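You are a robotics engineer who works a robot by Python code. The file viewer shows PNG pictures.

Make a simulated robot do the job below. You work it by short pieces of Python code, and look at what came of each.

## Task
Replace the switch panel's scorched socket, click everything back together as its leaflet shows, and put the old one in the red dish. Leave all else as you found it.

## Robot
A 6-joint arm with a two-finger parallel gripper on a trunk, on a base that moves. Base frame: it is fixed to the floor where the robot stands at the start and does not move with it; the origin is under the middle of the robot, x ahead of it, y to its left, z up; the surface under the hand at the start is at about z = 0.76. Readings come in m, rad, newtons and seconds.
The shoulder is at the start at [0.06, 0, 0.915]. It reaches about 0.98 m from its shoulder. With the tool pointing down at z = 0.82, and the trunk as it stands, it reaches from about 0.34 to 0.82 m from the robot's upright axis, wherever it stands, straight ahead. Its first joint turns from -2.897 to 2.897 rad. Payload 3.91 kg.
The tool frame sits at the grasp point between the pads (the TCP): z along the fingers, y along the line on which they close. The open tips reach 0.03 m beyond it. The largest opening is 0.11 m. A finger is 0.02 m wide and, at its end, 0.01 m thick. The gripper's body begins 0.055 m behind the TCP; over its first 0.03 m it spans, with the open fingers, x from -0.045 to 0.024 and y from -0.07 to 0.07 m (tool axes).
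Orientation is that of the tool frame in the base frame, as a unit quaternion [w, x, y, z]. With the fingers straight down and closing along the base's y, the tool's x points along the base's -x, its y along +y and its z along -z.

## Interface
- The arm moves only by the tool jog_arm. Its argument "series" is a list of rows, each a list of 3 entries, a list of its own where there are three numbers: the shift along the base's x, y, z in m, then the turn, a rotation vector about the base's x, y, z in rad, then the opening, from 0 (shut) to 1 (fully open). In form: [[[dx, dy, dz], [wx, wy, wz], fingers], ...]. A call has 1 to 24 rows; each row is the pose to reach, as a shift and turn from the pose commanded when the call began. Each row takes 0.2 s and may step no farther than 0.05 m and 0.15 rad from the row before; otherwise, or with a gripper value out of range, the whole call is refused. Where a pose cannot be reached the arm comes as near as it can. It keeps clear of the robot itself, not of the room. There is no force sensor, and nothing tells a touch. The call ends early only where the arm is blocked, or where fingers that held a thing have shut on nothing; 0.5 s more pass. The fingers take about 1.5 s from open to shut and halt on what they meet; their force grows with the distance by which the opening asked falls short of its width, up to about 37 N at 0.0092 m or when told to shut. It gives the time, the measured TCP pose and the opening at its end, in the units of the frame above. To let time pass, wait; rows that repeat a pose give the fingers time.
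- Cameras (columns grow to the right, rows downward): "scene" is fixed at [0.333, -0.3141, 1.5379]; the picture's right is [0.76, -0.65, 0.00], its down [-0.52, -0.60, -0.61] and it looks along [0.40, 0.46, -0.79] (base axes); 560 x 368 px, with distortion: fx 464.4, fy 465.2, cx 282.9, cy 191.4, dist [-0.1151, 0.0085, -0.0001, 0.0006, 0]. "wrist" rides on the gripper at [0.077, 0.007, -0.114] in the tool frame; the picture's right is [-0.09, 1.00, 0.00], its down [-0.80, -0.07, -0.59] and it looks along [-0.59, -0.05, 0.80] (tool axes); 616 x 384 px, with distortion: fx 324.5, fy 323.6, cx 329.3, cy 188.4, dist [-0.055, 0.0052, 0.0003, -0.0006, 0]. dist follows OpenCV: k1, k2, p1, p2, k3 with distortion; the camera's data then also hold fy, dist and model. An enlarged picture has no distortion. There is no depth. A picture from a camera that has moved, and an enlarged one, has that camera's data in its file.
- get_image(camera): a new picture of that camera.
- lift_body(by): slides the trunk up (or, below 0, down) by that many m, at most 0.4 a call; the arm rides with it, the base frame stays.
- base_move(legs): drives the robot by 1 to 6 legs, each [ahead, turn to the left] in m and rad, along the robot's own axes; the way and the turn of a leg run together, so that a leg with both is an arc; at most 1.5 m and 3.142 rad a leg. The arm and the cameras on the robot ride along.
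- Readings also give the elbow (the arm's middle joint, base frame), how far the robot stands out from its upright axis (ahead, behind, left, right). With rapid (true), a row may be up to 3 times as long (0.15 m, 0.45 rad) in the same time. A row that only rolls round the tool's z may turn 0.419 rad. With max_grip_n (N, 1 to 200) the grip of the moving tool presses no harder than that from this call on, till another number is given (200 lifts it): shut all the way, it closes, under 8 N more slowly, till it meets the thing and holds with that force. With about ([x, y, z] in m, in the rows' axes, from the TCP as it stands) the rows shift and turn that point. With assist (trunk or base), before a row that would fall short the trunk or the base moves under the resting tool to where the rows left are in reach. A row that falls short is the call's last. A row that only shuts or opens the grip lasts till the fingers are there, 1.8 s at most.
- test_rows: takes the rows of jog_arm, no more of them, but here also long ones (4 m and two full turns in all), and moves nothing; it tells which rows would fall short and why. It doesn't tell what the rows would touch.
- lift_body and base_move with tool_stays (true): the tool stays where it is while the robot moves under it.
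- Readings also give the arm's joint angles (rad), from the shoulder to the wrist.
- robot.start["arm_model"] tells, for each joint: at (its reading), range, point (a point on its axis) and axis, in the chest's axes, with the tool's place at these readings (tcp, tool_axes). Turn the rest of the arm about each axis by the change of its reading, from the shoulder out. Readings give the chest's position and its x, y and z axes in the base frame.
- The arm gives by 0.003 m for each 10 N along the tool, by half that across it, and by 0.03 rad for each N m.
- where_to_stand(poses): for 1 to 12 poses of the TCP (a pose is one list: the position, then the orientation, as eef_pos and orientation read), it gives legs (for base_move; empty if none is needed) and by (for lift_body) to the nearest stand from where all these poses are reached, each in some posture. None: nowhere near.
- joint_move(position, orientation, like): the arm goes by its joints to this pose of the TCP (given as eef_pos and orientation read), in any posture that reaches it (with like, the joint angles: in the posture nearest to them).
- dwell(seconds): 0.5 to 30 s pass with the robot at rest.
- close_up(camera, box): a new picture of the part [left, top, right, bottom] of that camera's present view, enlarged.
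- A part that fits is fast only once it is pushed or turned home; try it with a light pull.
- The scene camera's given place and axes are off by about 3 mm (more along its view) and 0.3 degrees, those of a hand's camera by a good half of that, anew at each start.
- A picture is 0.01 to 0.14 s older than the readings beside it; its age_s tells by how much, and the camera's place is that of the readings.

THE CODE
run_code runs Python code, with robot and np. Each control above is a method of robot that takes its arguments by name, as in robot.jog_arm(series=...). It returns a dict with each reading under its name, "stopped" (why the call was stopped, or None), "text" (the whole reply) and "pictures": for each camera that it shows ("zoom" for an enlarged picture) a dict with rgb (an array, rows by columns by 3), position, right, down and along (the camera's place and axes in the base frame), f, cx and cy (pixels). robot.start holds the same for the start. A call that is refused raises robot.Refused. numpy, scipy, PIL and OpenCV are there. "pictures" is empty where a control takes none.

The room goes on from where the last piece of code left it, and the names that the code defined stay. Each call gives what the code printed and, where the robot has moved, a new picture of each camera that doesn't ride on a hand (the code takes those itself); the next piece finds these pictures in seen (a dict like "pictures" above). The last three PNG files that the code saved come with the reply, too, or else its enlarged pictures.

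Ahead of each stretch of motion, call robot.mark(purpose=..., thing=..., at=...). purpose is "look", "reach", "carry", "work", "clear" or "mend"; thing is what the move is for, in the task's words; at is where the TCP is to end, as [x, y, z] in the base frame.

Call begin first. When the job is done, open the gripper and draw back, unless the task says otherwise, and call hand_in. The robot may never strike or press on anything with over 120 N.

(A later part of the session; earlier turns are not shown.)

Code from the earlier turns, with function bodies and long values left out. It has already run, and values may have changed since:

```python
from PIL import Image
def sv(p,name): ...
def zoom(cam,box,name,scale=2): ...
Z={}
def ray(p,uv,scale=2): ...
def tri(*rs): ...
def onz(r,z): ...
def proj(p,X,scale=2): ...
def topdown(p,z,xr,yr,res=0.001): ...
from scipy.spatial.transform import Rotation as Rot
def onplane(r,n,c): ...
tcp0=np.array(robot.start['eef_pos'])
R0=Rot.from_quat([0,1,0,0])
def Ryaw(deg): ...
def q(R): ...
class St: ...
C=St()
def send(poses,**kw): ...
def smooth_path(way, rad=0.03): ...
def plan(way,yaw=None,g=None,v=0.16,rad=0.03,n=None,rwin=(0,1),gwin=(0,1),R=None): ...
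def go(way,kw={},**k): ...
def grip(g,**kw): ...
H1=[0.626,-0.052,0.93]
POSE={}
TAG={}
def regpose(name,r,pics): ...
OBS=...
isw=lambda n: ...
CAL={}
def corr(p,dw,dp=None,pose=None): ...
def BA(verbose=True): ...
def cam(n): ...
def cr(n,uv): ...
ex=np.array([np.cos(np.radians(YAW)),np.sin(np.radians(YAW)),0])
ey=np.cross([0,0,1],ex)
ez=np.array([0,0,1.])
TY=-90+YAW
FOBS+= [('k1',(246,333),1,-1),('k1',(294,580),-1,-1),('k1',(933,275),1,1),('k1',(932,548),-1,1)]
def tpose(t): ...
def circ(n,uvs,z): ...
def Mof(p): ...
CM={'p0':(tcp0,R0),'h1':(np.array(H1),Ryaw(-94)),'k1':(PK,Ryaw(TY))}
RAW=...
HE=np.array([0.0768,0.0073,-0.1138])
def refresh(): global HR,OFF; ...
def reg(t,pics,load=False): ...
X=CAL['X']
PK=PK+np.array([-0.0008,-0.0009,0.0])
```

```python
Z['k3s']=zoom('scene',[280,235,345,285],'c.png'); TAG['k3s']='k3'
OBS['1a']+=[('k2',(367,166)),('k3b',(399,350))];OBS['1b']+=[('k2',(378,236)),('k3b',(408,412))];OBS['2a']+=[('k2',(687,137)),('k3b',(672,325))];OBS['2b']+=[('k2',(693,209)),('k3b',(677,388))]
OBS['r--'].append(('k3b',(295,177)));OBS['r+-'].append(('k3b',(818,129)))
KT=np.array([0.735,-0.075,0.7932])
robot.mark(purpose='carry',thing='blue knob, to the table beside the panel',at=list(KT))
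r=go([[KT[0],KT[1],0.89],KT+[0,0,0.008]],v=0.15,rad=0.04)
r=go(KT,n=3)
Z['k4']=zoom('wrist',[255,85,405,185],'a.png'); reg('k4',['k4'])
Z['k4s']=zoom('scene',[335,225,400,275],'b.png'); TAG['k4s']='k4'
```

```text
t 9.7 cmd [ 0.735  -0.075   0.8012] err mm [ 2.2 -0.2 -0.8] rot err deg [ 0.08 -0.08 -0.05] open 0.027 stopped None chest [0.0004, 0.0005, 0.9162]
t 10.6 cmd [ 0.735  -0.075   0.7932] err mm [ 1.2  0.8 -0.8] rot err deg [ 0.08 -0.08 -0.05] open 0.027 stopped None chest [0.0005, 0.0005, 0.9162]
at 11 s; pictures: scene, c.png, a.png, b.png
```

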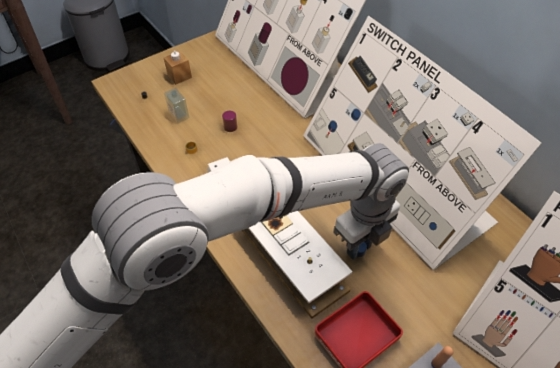

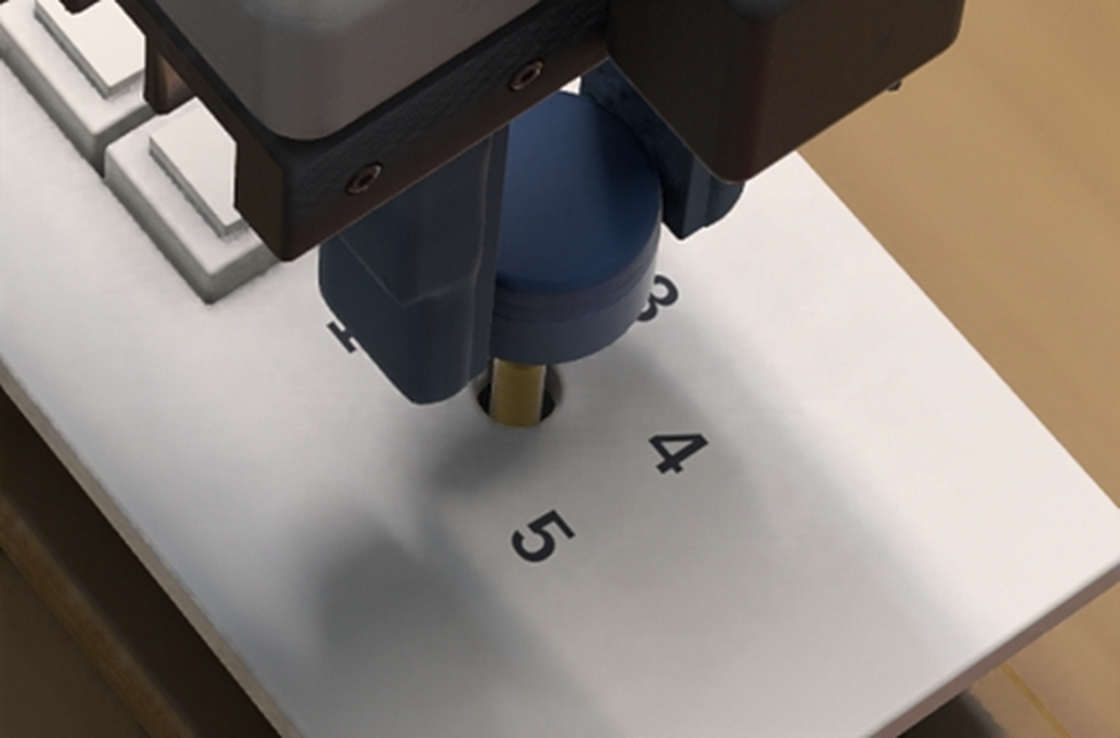

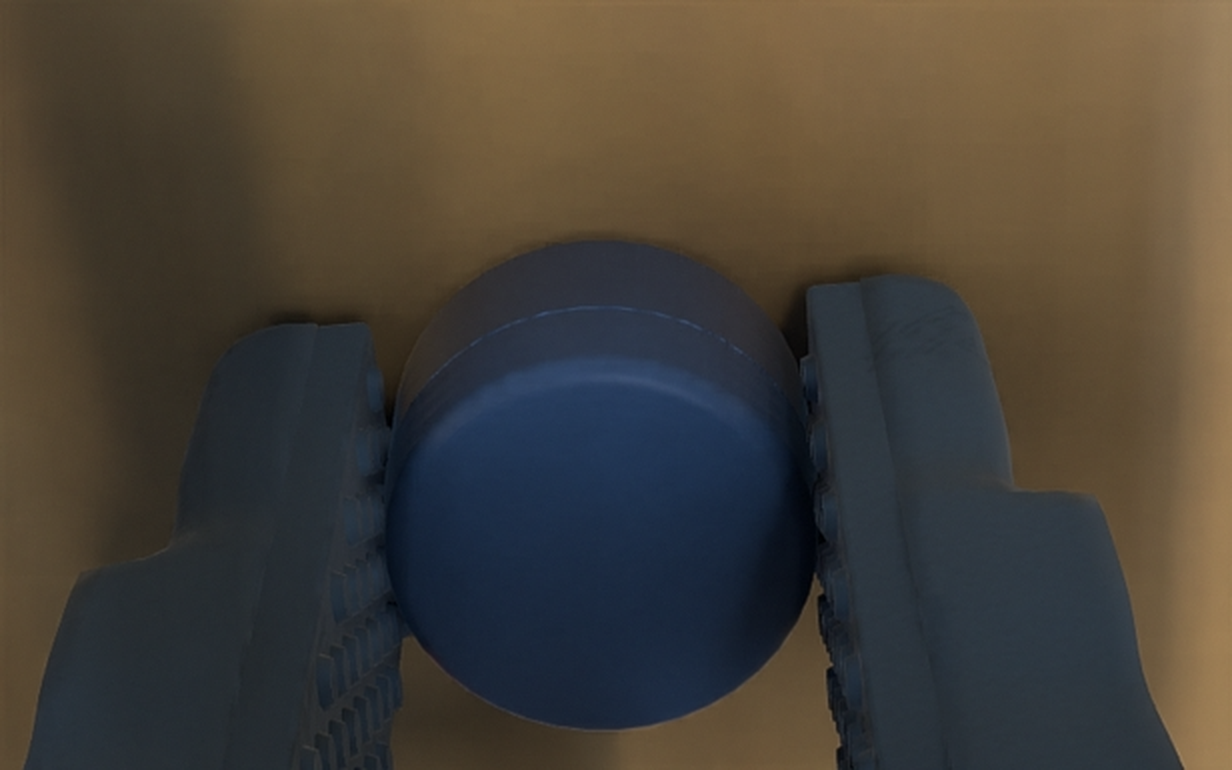

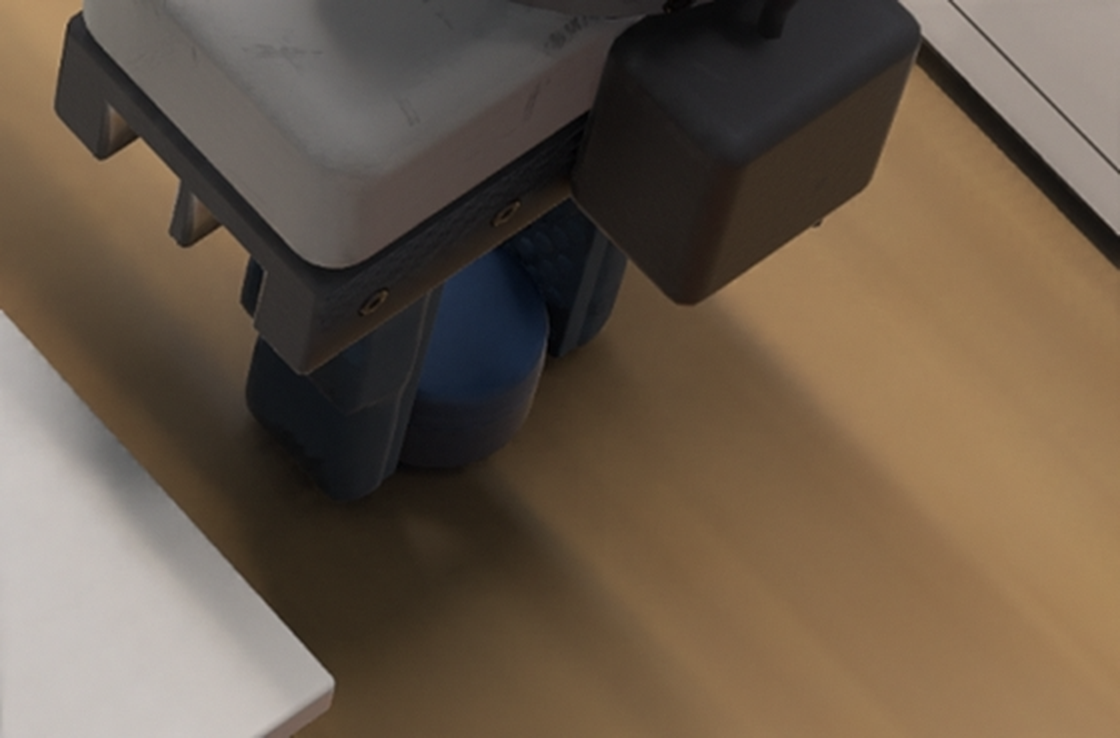

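```python
robot.mark(purpose='clear',thing='blue knob',at=list(KT+[0,0,0.08]))
r=grip(0.42)
Z['k5']=zoom('wrist',[255,85,405,185],'a.png'); reg('k5',['k5'])
Z['s5']=zoom('scene',[280,235,345,285],'b.png')
FOBS+=[('k3s',(681,241),-1,1),('k4s',(559,358),-1,1),('k2',(371,322),1,-1),('k2',(807,286),1,1)]
BA(False); X=CAL['X']; print(OFF)
print('plate underside', onplane(cr('w1',(932,193)),ex,X['A']@ex), onplane(cr('s2',(503,567)),ex,X['A']@ex),onplane(cr('k4s',(331,705)),ey,X['C']@ey),X['A'])
print('box', onplane(cr('w1',(813,150)),ez,0.7706),onplane(cr('w2',(441,162)),ez,0.7706))
```

```text
t 11.4 cmd [ 0.735  -0.075   0.7932] err mm [ 1.3  0.8 -1.1] rot err deg [ 0.08 -0.08 -0.05] open 0.0458 stopped None chest [0.0004, 0.0005, 0.9162]
cost 29.557945156472115 ds [ 0.0018 -0.     -0.0003 -0.0074  0.002  -0.0028] dw [ 0.0001 -0.     -0.0014 -0.0012 -0.001  -0.0002] hw 0.00971957822192794
{'p0': array([ 0.0002, -0.0004,  0.0001, -0.0004, -0.0001, -0.0005]), 'h1': array([-0.0002, -0.0002, -0.0001, -0.0002, -0.0002,  0.0001]), 'k1': array([-0.    ,  0.0001,  0.    , -0.    , -0.    , -0.    ]), 'k2': array([-0.0002,  0.0001, -0.    ,  0.    ,  0.    , -0.    ]), 'k3': array([ 0.0001,  0.0003, -0.0001,  0.0001, -0.    ,  0.0001]), 'k4': array([ 0.0001,  0.0001,  0.0001,  0.    , -0.    ,  0.    ]), 'k5': array([ 0.,  0., -0., -0.,  0.,  0.])}
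[(('w+-', 's1'), array([1.8, 0.1]))]
[ 0.0009  0.0007 -0.0005]
plate underside [0.5905 0.1212 0.8143] [ 0.5723 -0.1071  0.8131] [ 0.6669 -0.1148  0.8138] [0.5905 0.1208 0.8204]
box [0.6025 0.1044 0.7706] [ 0.5862 -0.0936  0.7706]
at 11 s; pictures: scene, a.png, b.png
```

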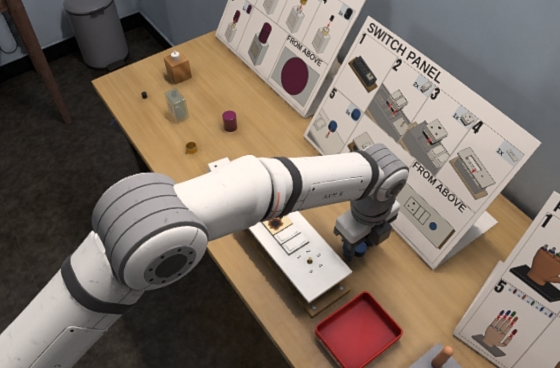

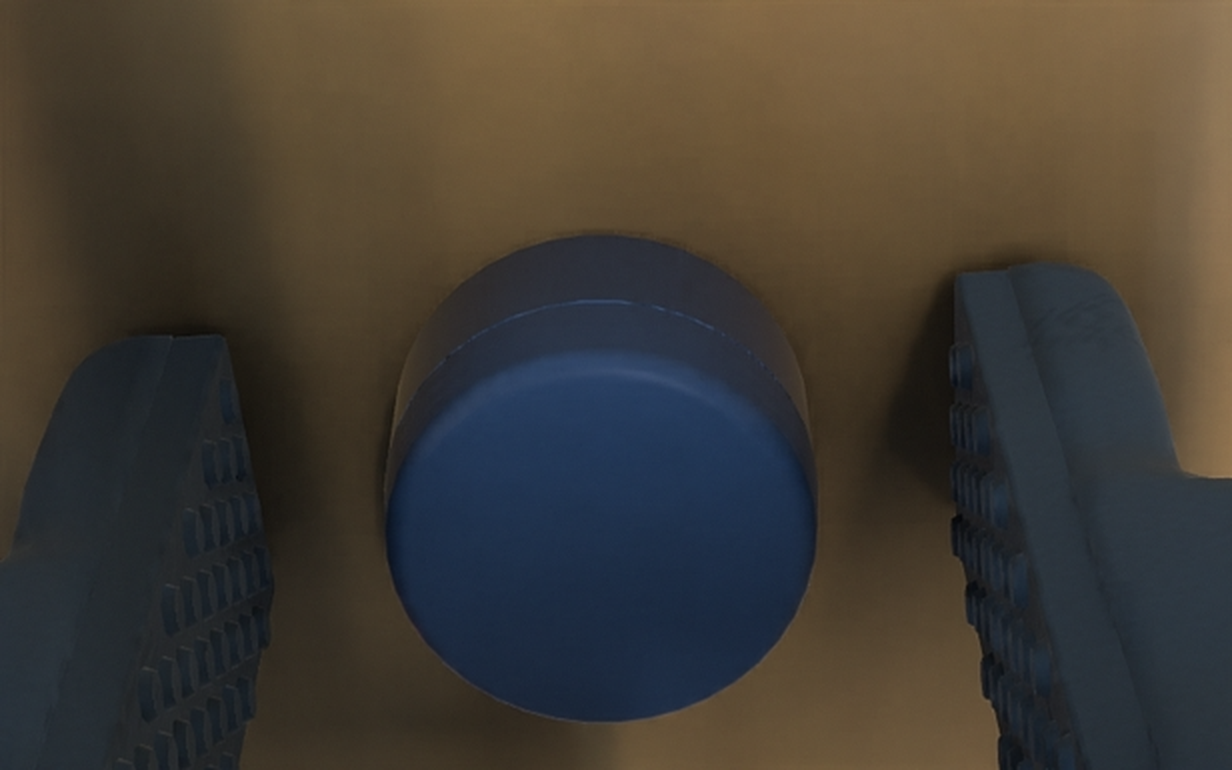

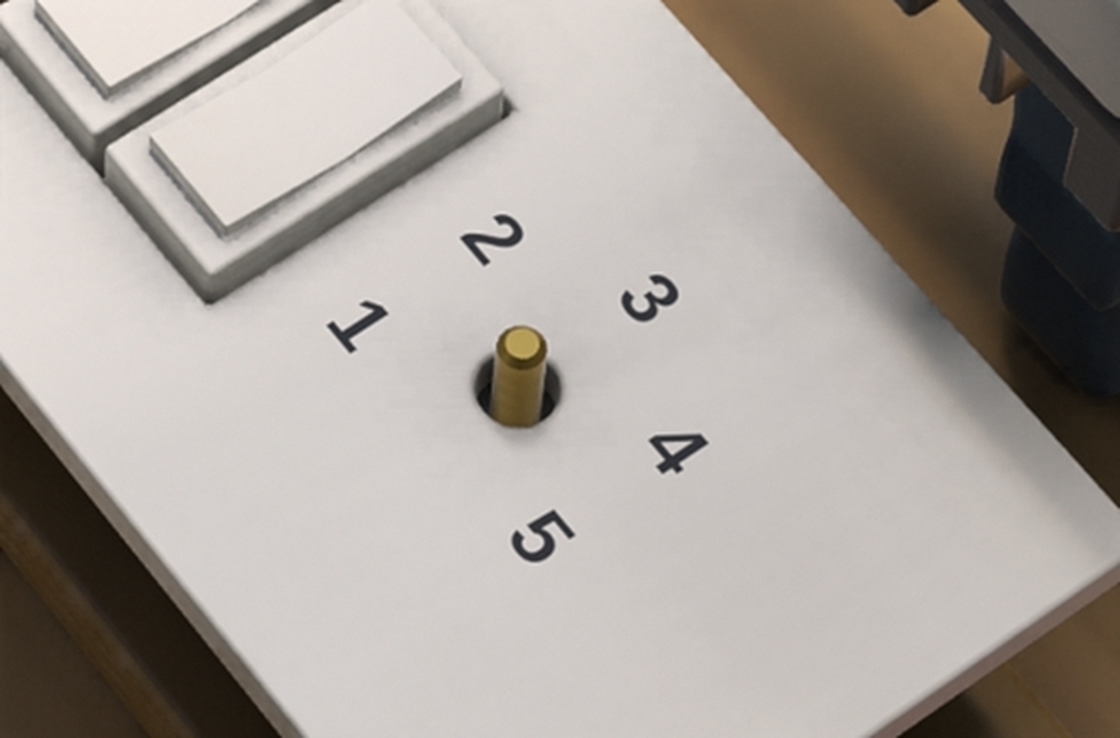

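```python
PC=(X['A']+X['B']+X['C']+X['D'])/4; print(PC,np.degrees(np.arctan2(*(X['A']-X['D'])[:2])),np.degrees(np.arctan2(*(X['B']-X['C'])[:2])))
PP=np.array([PC[0]-0.0008,PC[1]-0.0007,0.8450])
robot.mark(purpose='reach',thing='cover plate of the switch panel',at=list(PP))
r=go([[KT[0],KT[1],0.895],[PP[0],PP[1],0.895],PP+[0,0,0.018]],g=1.0,gwin=(0.28,0.7),v=0.16,rad=0.035)
W=robot.get_image(camera='wrist')['pictures']['wrist']; Image.fromarray(W['rgb']).resize((1232,768),Image.LANCZOS).save('a.png')
Z['p1']=zoom('wrist',[190,60,470,235],'b.png'); reg('p1',['p1'])
```

```text
[0.6284 0.003  0.8204] 4.670995083730939 4.6005300855733635
t 14.0 cmd [0.6276 0.0023 0.863 ] err mm [0.8 1.5 0.1] rot err deg [ 0.16 -0.01 -0.05] open 0.1099 stopped None chest [0.0004, 0.0005, 0.9162]
at 14 s; pictures: scene, a.png, b.png
```

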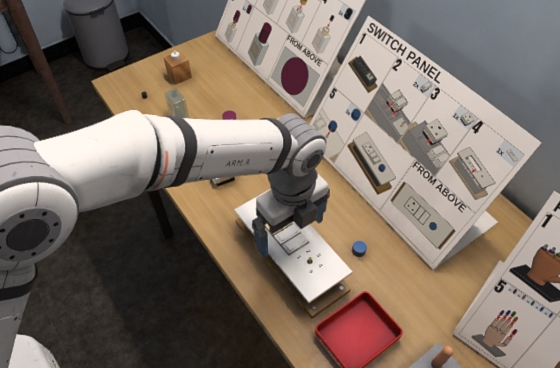

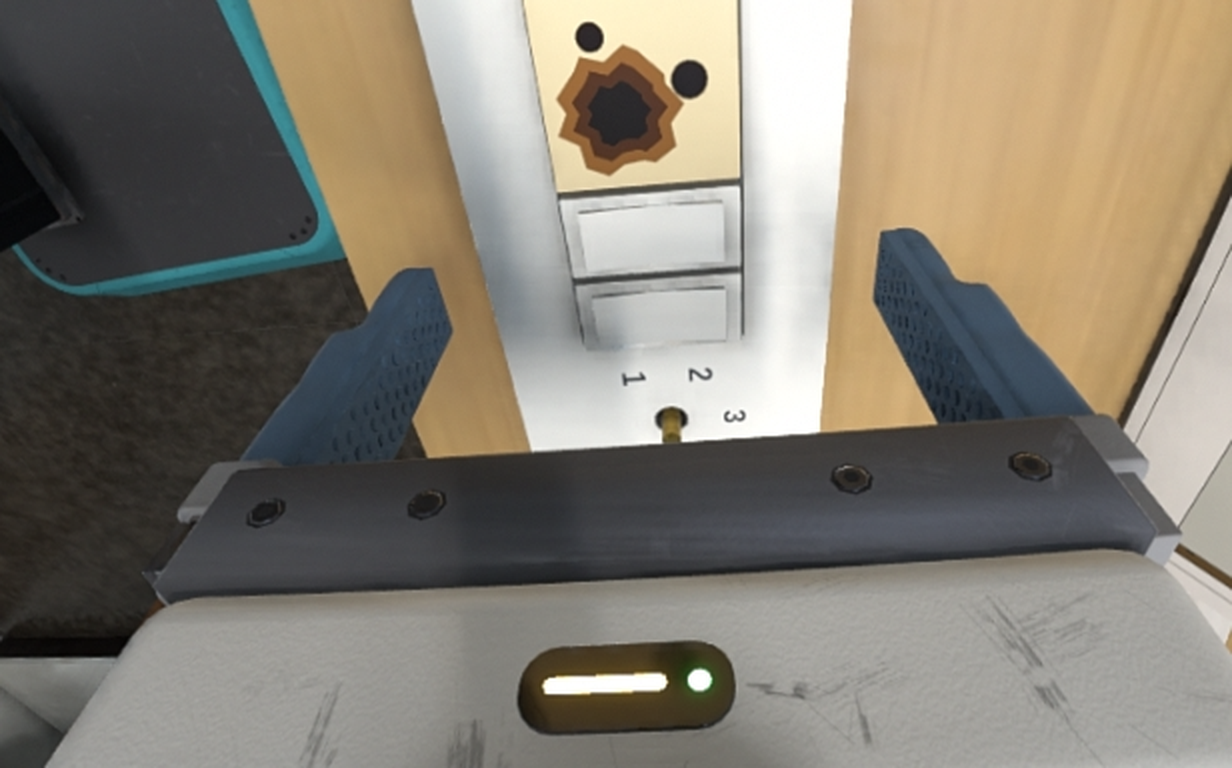

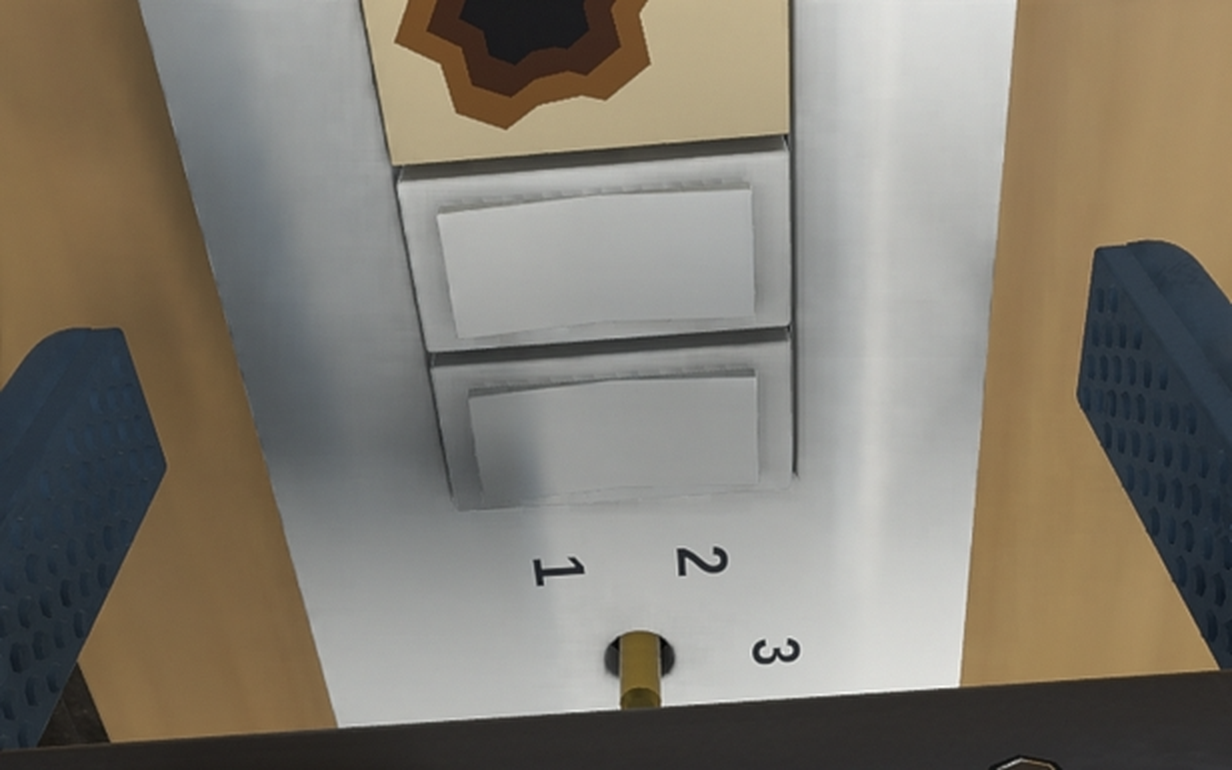

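```python
OBS['1a']+=[('p1',(536,558))];OBS['1b']+=[('p1',(541,587))];OBS['2a']+=[('p1',(681,548))];OBS['2b']+=[('p1',(683,576))]
OBS['s--'].append(('p1',(393,165)));OBS['s+-'].append(('p1',(787,134)));OBS['r-+'].append(('p1',(469,397)));OBS['r++'].append(('p1',(757,376)))
FOBS+=[('p1',(121,327),1,-1),('p1',(167,466),-1,-1),('p1',(1095,247),1,1),('p1',(1077,397),-1,1)]
BA(False); X=CAL['X']
def intool(t,P):
    p,R=tpose(t); return R.inv().apply(P-p)
for uv in [(139,2),(338,726),(1017,2),(960,686)]: print(intool('p1',onz(cr('p1',uv),X['A'][2])))
print(X['A'],OFF)
```

```text
cost 32.04501401805227 ds [ 0.0016 -0.0001 -0.0004 -0.0074  0.0022 -0.0029] dw [ 0.0002  0.     -0.0015 -0.001  -0.0007 -0.0001] hw 0.009707995279648319
{'p0': array([ 0.0002, -0.0004,  0.0001, -0.0003, -0.    , -0.0006]), 'h1': array([-0.0002, -0.0002, -0.0001, -0.0002, -0.0002,  0.0001]), 'k1': array([-0.0001,  0.0001,  0.    , -0.    ,  0.    , -0.    ]), 'k2': array([-0.0002,  0.0002, -0.    ,  0.    ,  0.    , -0.    ]), 'k3': array([ 0.    ,  0.0003, -0.0001,  0.0001,  0.    ,  0.0001]), 'k4': array([ 0.0001,  0.0001,  0.0001,  0.    , -0.    ,  0.    ]), 'k5': array([-0., -0., -0., -0., -0.,  0.]), 'p1': array([ 0.0001,  0.0001,  0.0002, -0.0001, -0.    ,  0.0001])}
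[(('w+-', 's1'), array([1.8, 0.1]))]
[ 0.0413 -0.0472  0.0429]
[-0.0654 -0.0474  0.0427]
[0.0331 0.0474 0.0428]
[-0.0653  0.0471  0.0426]
[0.5905 0.1209 0.8204] [ 0.0009  0.0008 -0.0004]
at 14 s; pictures: none, as the robot has not moved
```

```python
PP[2]=0.8446
r=send(plan(PP,n=4,g=0.96)+[(PP,C.R,0.70)])
Z['p2']=zoom('wrist',[190,60,470,235],'a.png'); reg('p2',['p2'])
Z['p2u']=zoom('wrist',[200,0,440,150],'c.png'); reg('p2',['p2u'])
Z['p2s']=zoom('scene',[240,225,305,280],'b.png'); TAG['p2s']='p2'
```

```text
t 15.6 cmd [0.6276 0.0023 0.8446] err mm [ 1.1 -0.1  0.7] rot err deg [ 0.17  0.16 -0.05] open 0.0954 stopped None chest [0.0005, 0.0005, 0.9162]
at 16 s; pictures: scene, a.png, c.png, b.png
```

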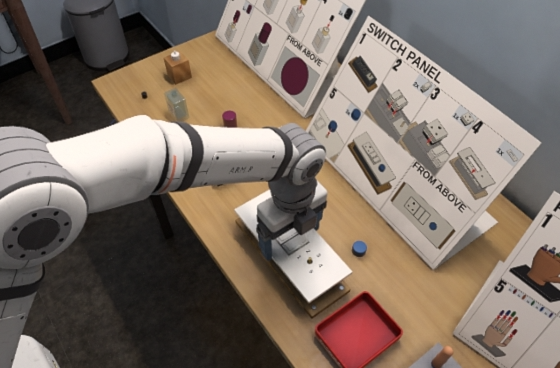

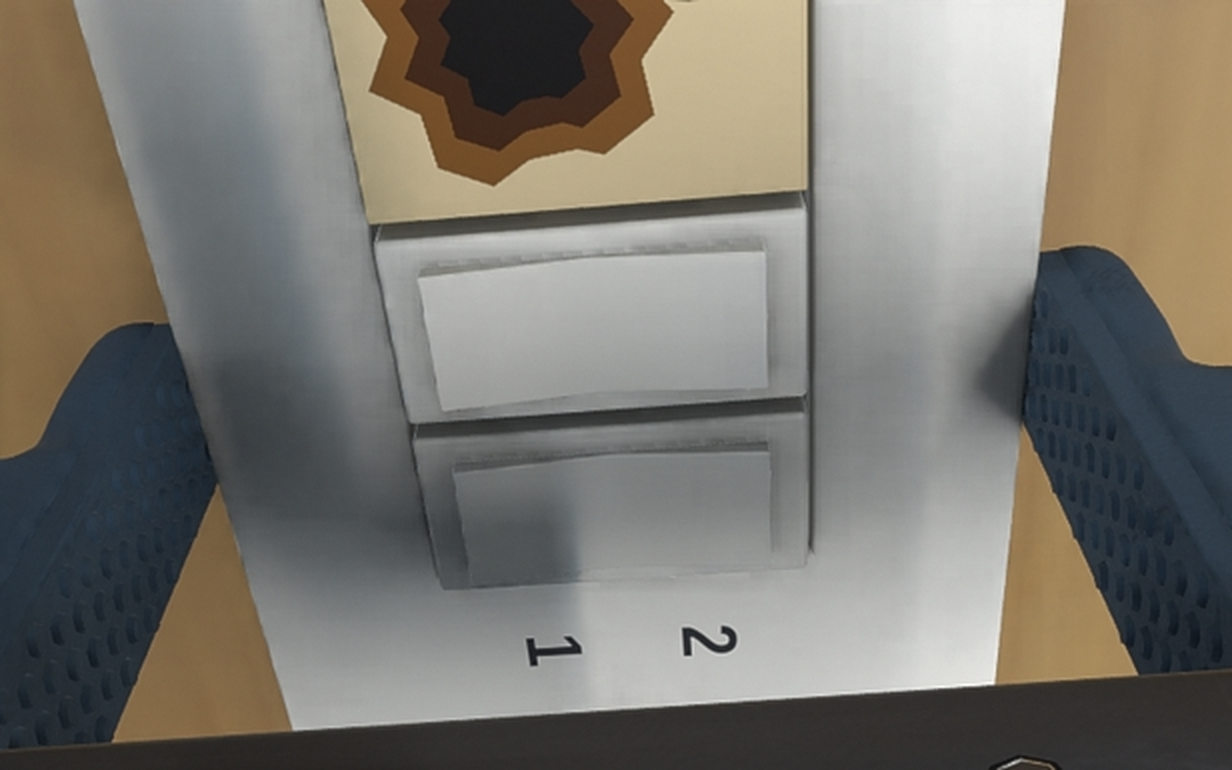

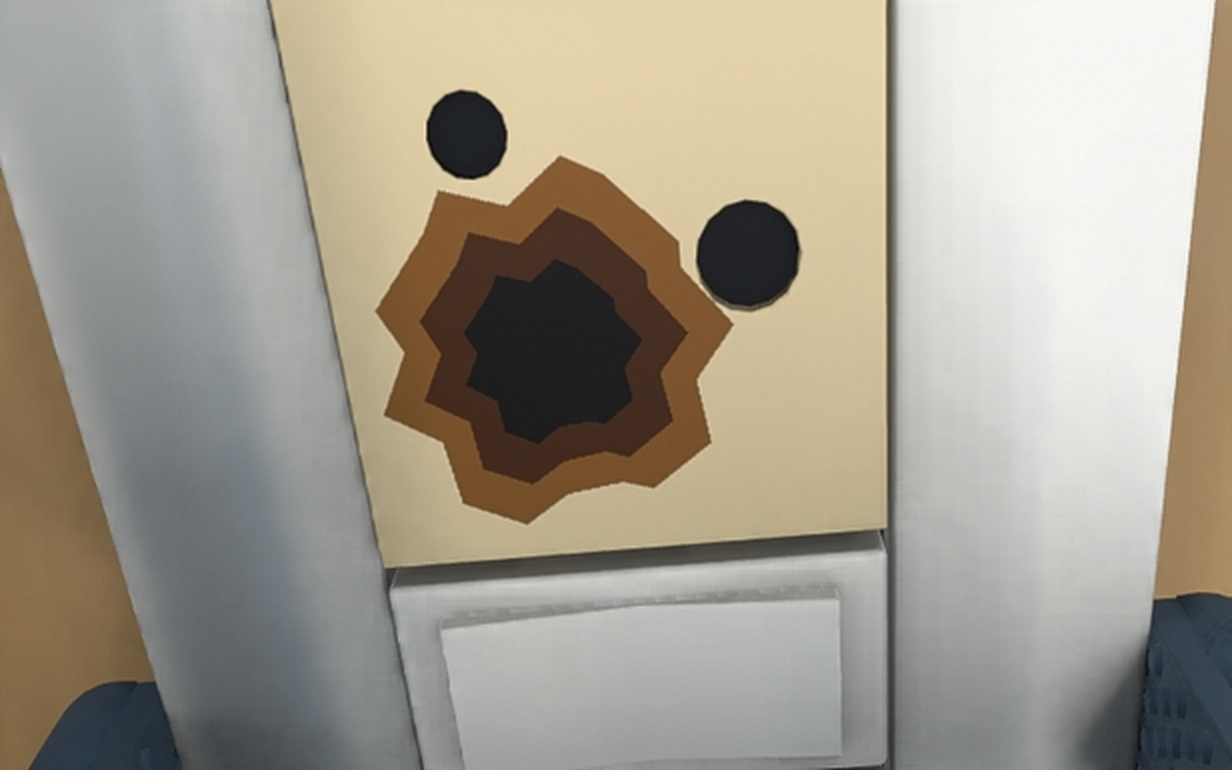

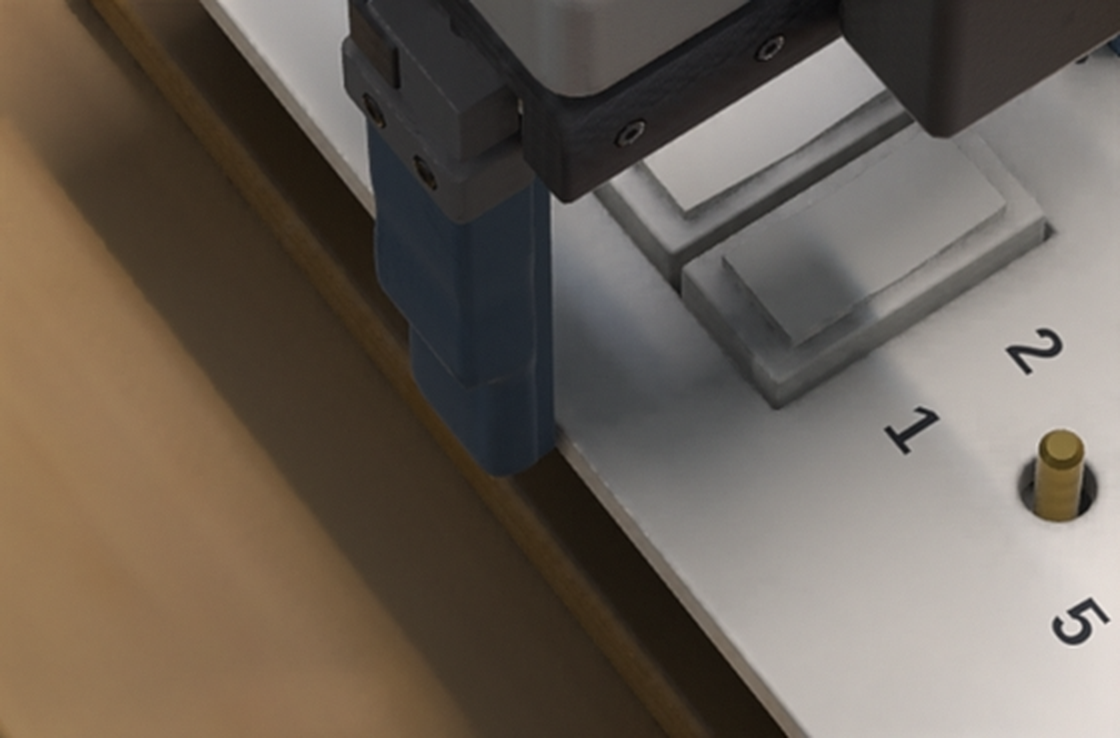

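```python
robot.mark(purpose='work',thing='pull the cover plate off the panel',at=list(PP+[0,0,0.04]))
r=go(PP+[0,0,0.04],v=0.04)
Z['p3']=zoom('wrist',[190,60,470,235],'a.png'); reg('p3',['p3'])
Z['p3s']=zoom('scene',[220,170,380,330],'b.png'); TAG['p3s']='p3'
```

```text
t 17.3 cmd [0.6276 0.0023 0.8846] err mm [0.1 1.7 0.1] rot err deg [ 0.17  0.16 -0.05] open 0.0951 stopped None chest [0.0004, 0.0005, 0.9162]
at 17 s; pictures: scene, a.png, b.png
```

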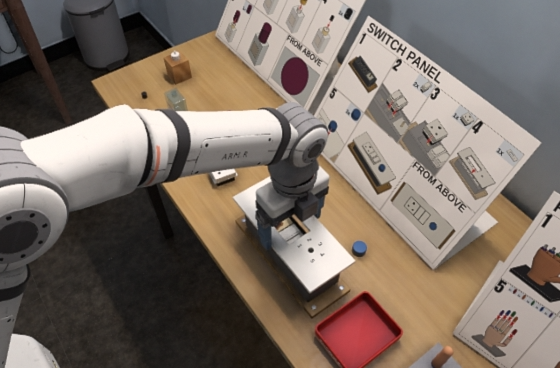

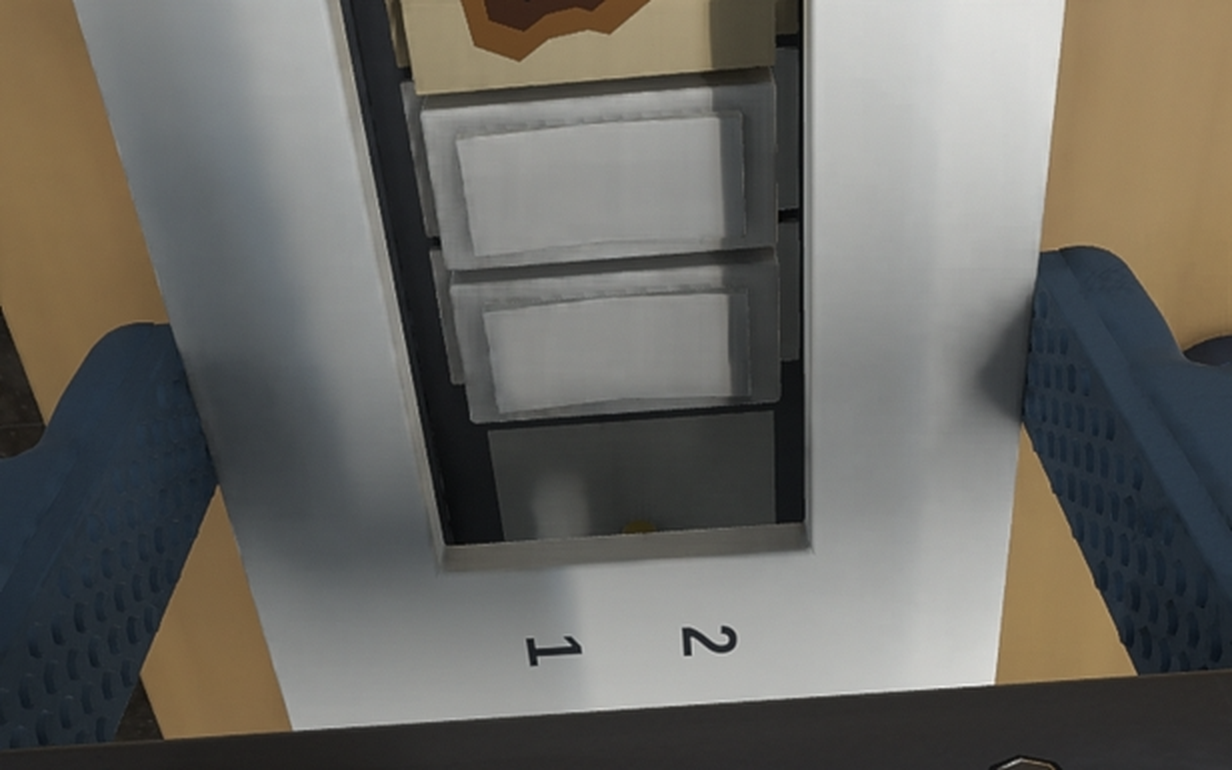

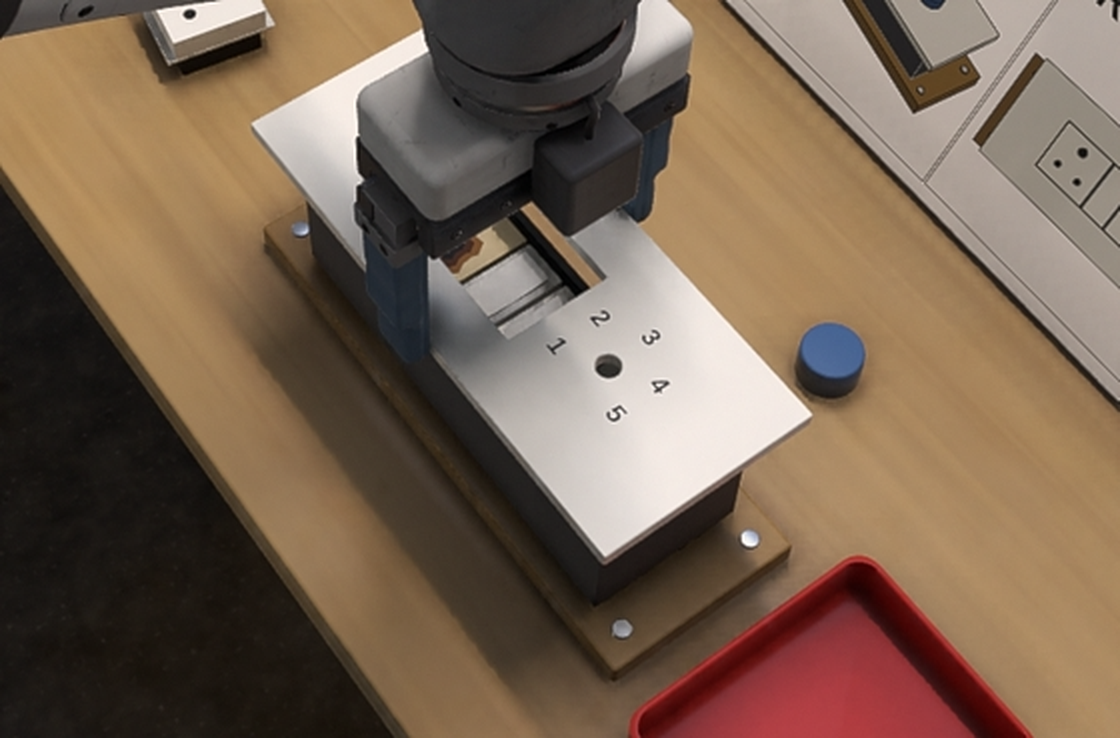

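```python
print('leaflet far end',onz(cr('s4',(891,418)),0.7646))
PT=np.array([0.755,0.150,0.7900])
robot.mark(purpose='carry',thing='cover plate, to the table beside the panel',at=list(PT))
r=go([[PT[0],PT[1],0.887],PT+[0,0,0.008]],v=0.15,rad=0.035)
Z['p4']=zoom('wrist',[190,60,470,235],'a.png'); reg('p4',['p4'])
Z['p4s']=zoom('scene',[240,130,360,230],'b.png'); TAG['p4s']='p4'
```

```text
leaflet far end [0.8537 0.2136 0.7646]
t 20.4 cmd [0.755 0.15  0.798] err mm [1.3 0.7 0.3] rot err deg [ 0.17  0.16 -0.05] open 0.0951 stopped None chest [0.0005, 0.0005, 0.9162]
at 20 s; pictures: scene, a.png, b.png
```

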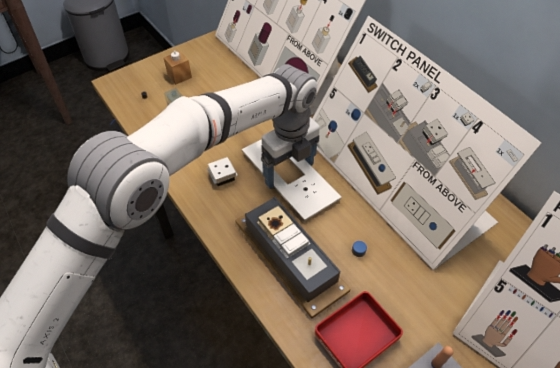

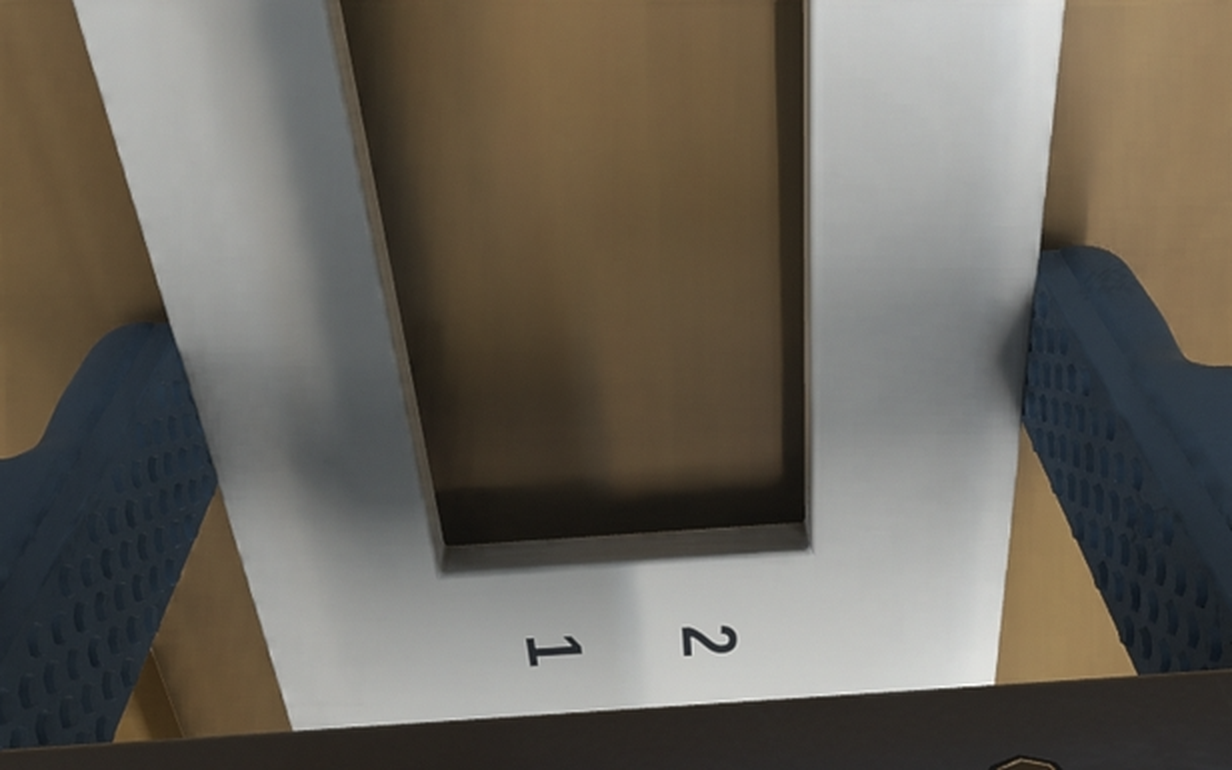

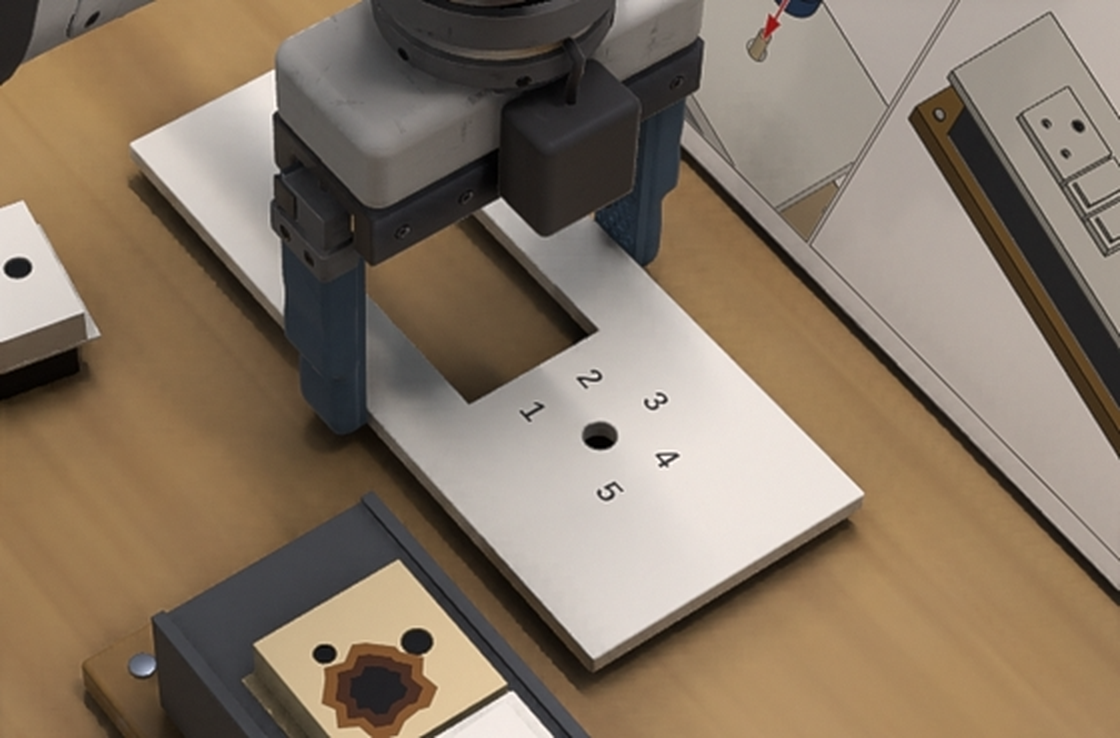

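```python
PT[2]=0.7896
r=go(PT,n=3)
Z['p5']=zoom('wrist',[190,60,470,235],'a.png'); reg('p5',['p5'],load=True)
Z['sb']=zoom('scene',[240,192,310,250],'b.png')
Z['sn']=zoom('scene',[195,148,255,195],'c.png')
```

```text
t 21.2 cmd [0.755  0.15   0.7896] err mm [0.2 0.9 0.4] rot err deg [ 0.17  0.16 -0.05] open 0.0951 stopped None chest [0.0003, 0.0005, 0.9163]
at 21 s; pictures: scene, a.png, b.png, c.png
```

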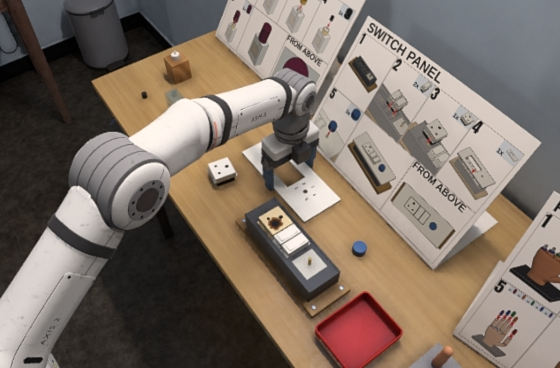

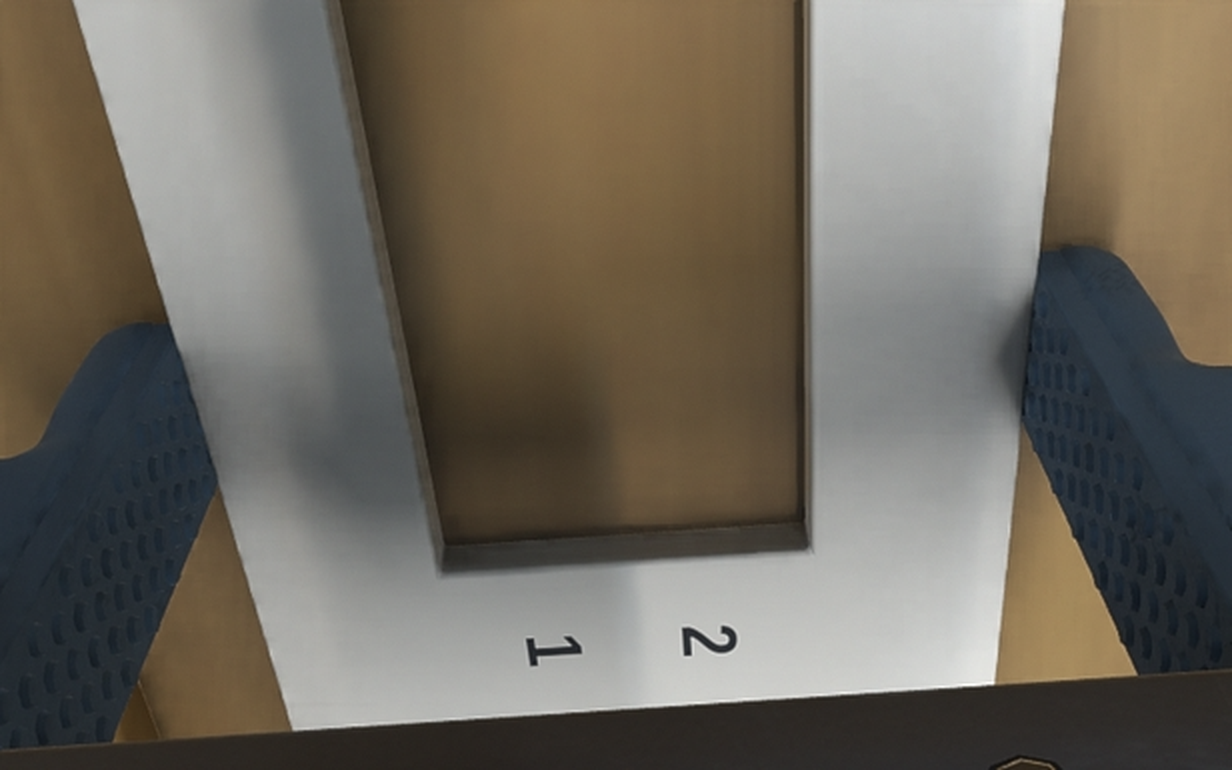

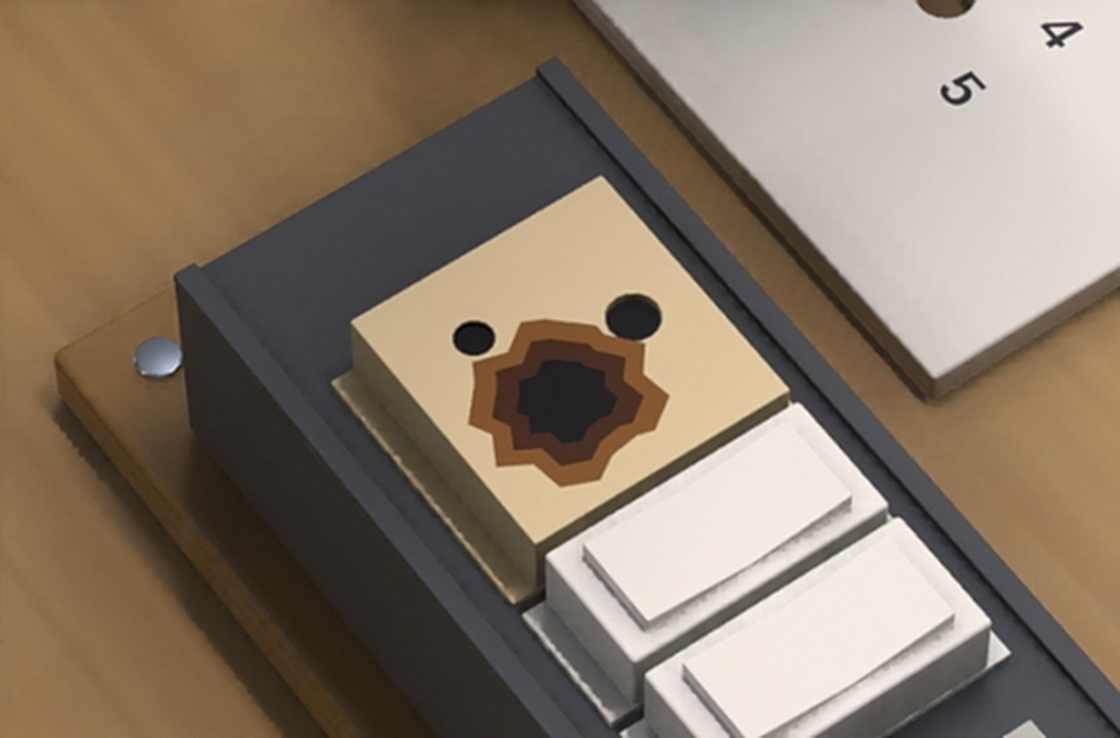

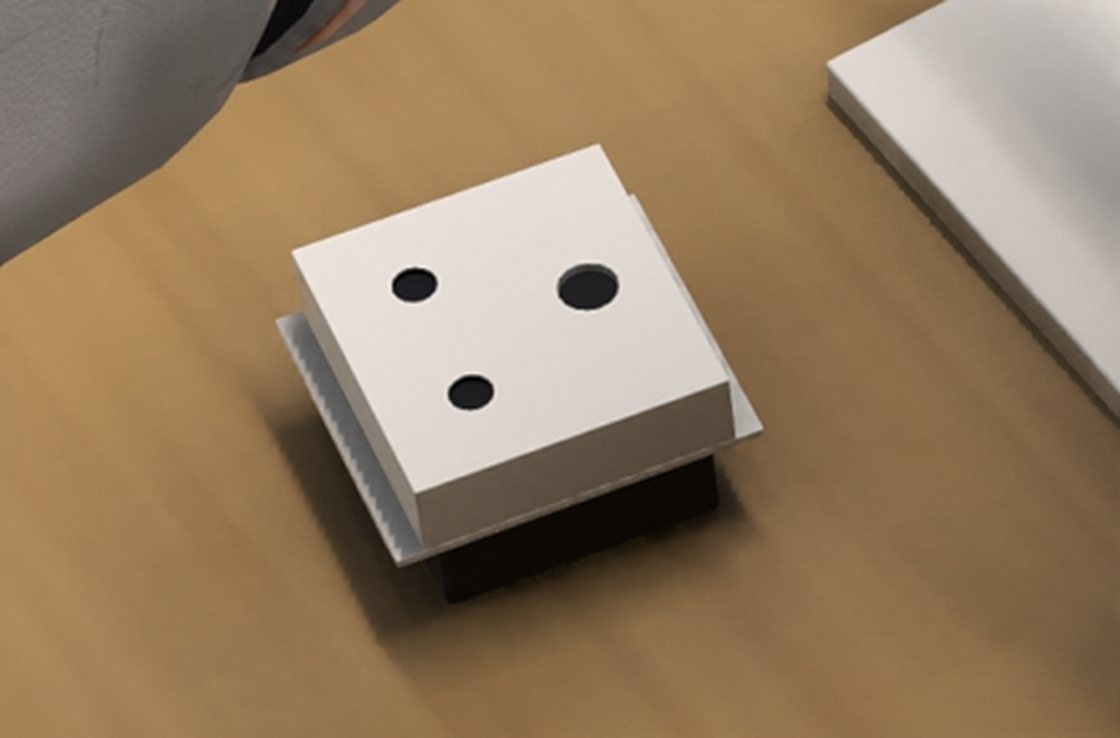

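```python
robot.mark(purpose='clear',thing='cover plate',at=list(PT+[0,0,0.09]))
r=grip(0.98)
Z['p6']=zoom('wrist',[190,60,470,235],'a.png'); reg('p6',['p6'],load=True)
print('flange top',onplane(cr('sb',(355,371)),ex,X['s-+']@ex),onplane(cr('sb',(539,590)),ex,X['s-+']@ex),onplane(cr('sb',(351,322)),ex,X['s-+']@ex))
print('flange corner',onz(cr('sb',(331,383)),0.8135),'rail',onz(cr('sb',(175,274)),0.8137),onz(cr('sb',(194,264)),0.8137))
print(tri(cr('sn',(728,380)),cr('wfR',(302,608))),tri(cr('sn',(763,431)),cr('wfR',(271,585))),tri(cr('sn',(719,506)),cr('wfR',(278,494))))
for z in (0.786,0.788,0.79):
    Q=np.array([onz(cr('sn',uv),z) for uv in [(292,252),(599,144),(728,380),(416,493)]])
    d=(Q[1]-Q[0]+Q[2]-Q[3])/2; e=(Q[0]-Q[3]+Q[1]-Q[2])/2
    print(Q.mean(0),np.linalg.norm(d),np.linalg.norm(e),np.degrees(np.arctan2(d[1],d[0])),np.degrees(np.arctan2(-e[0],e[1])))
SC=(X['s-+']+X['s++']+X['s+-']+X['s--'])/4; print(SC)
```

```text
t 22.1 cmd [0.755  0.15   0.7896] err mm [0.6 0.9 0. ] rot err deg [ 0.08 -0.08 -0.05] open 0.1083 stopped None chest [0.0003, 0.0005, 0.9162]
flange top [0.6118 0.0743 0.8128] [0.6081 0.0277 0.8137] [0.6118 0.0745 0.8255]
flange corner [0.6076 0.0746 0.8135] rail [0.6019 0.1045 0.8137] [0.6052 0.1041 0.8137]
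(array([0.6603, 0.2136, 0.7895]), [np.float64(0.17), np.float64(0.17)]) (array([0.6643, 0.2127, 0.7765]), [np.float64(0.24), np.float64(0.24)]) (array([0.6587, 0.2174, 0.76  ]), [np.float64(0.07), np.float64(0.07)])
[0.646  0.2441 0.786 ] 0.04459036616938835 0.04642022259313105 -14.660849003006552 -14.552972322665832
[0.6452 0.2426 0.788 ] 0.044471815522942146 0.04629680697963973 -14.660849003006533 -14.55297232266576
[0.6443 0.2411 0.79  ] 0.0443532648764958 0.04617339136614848 -14.660849003006636 -14.552972322665733
[0.6322 0.0495 0.8253]
at 22 s; pictures: scene, a.png
```

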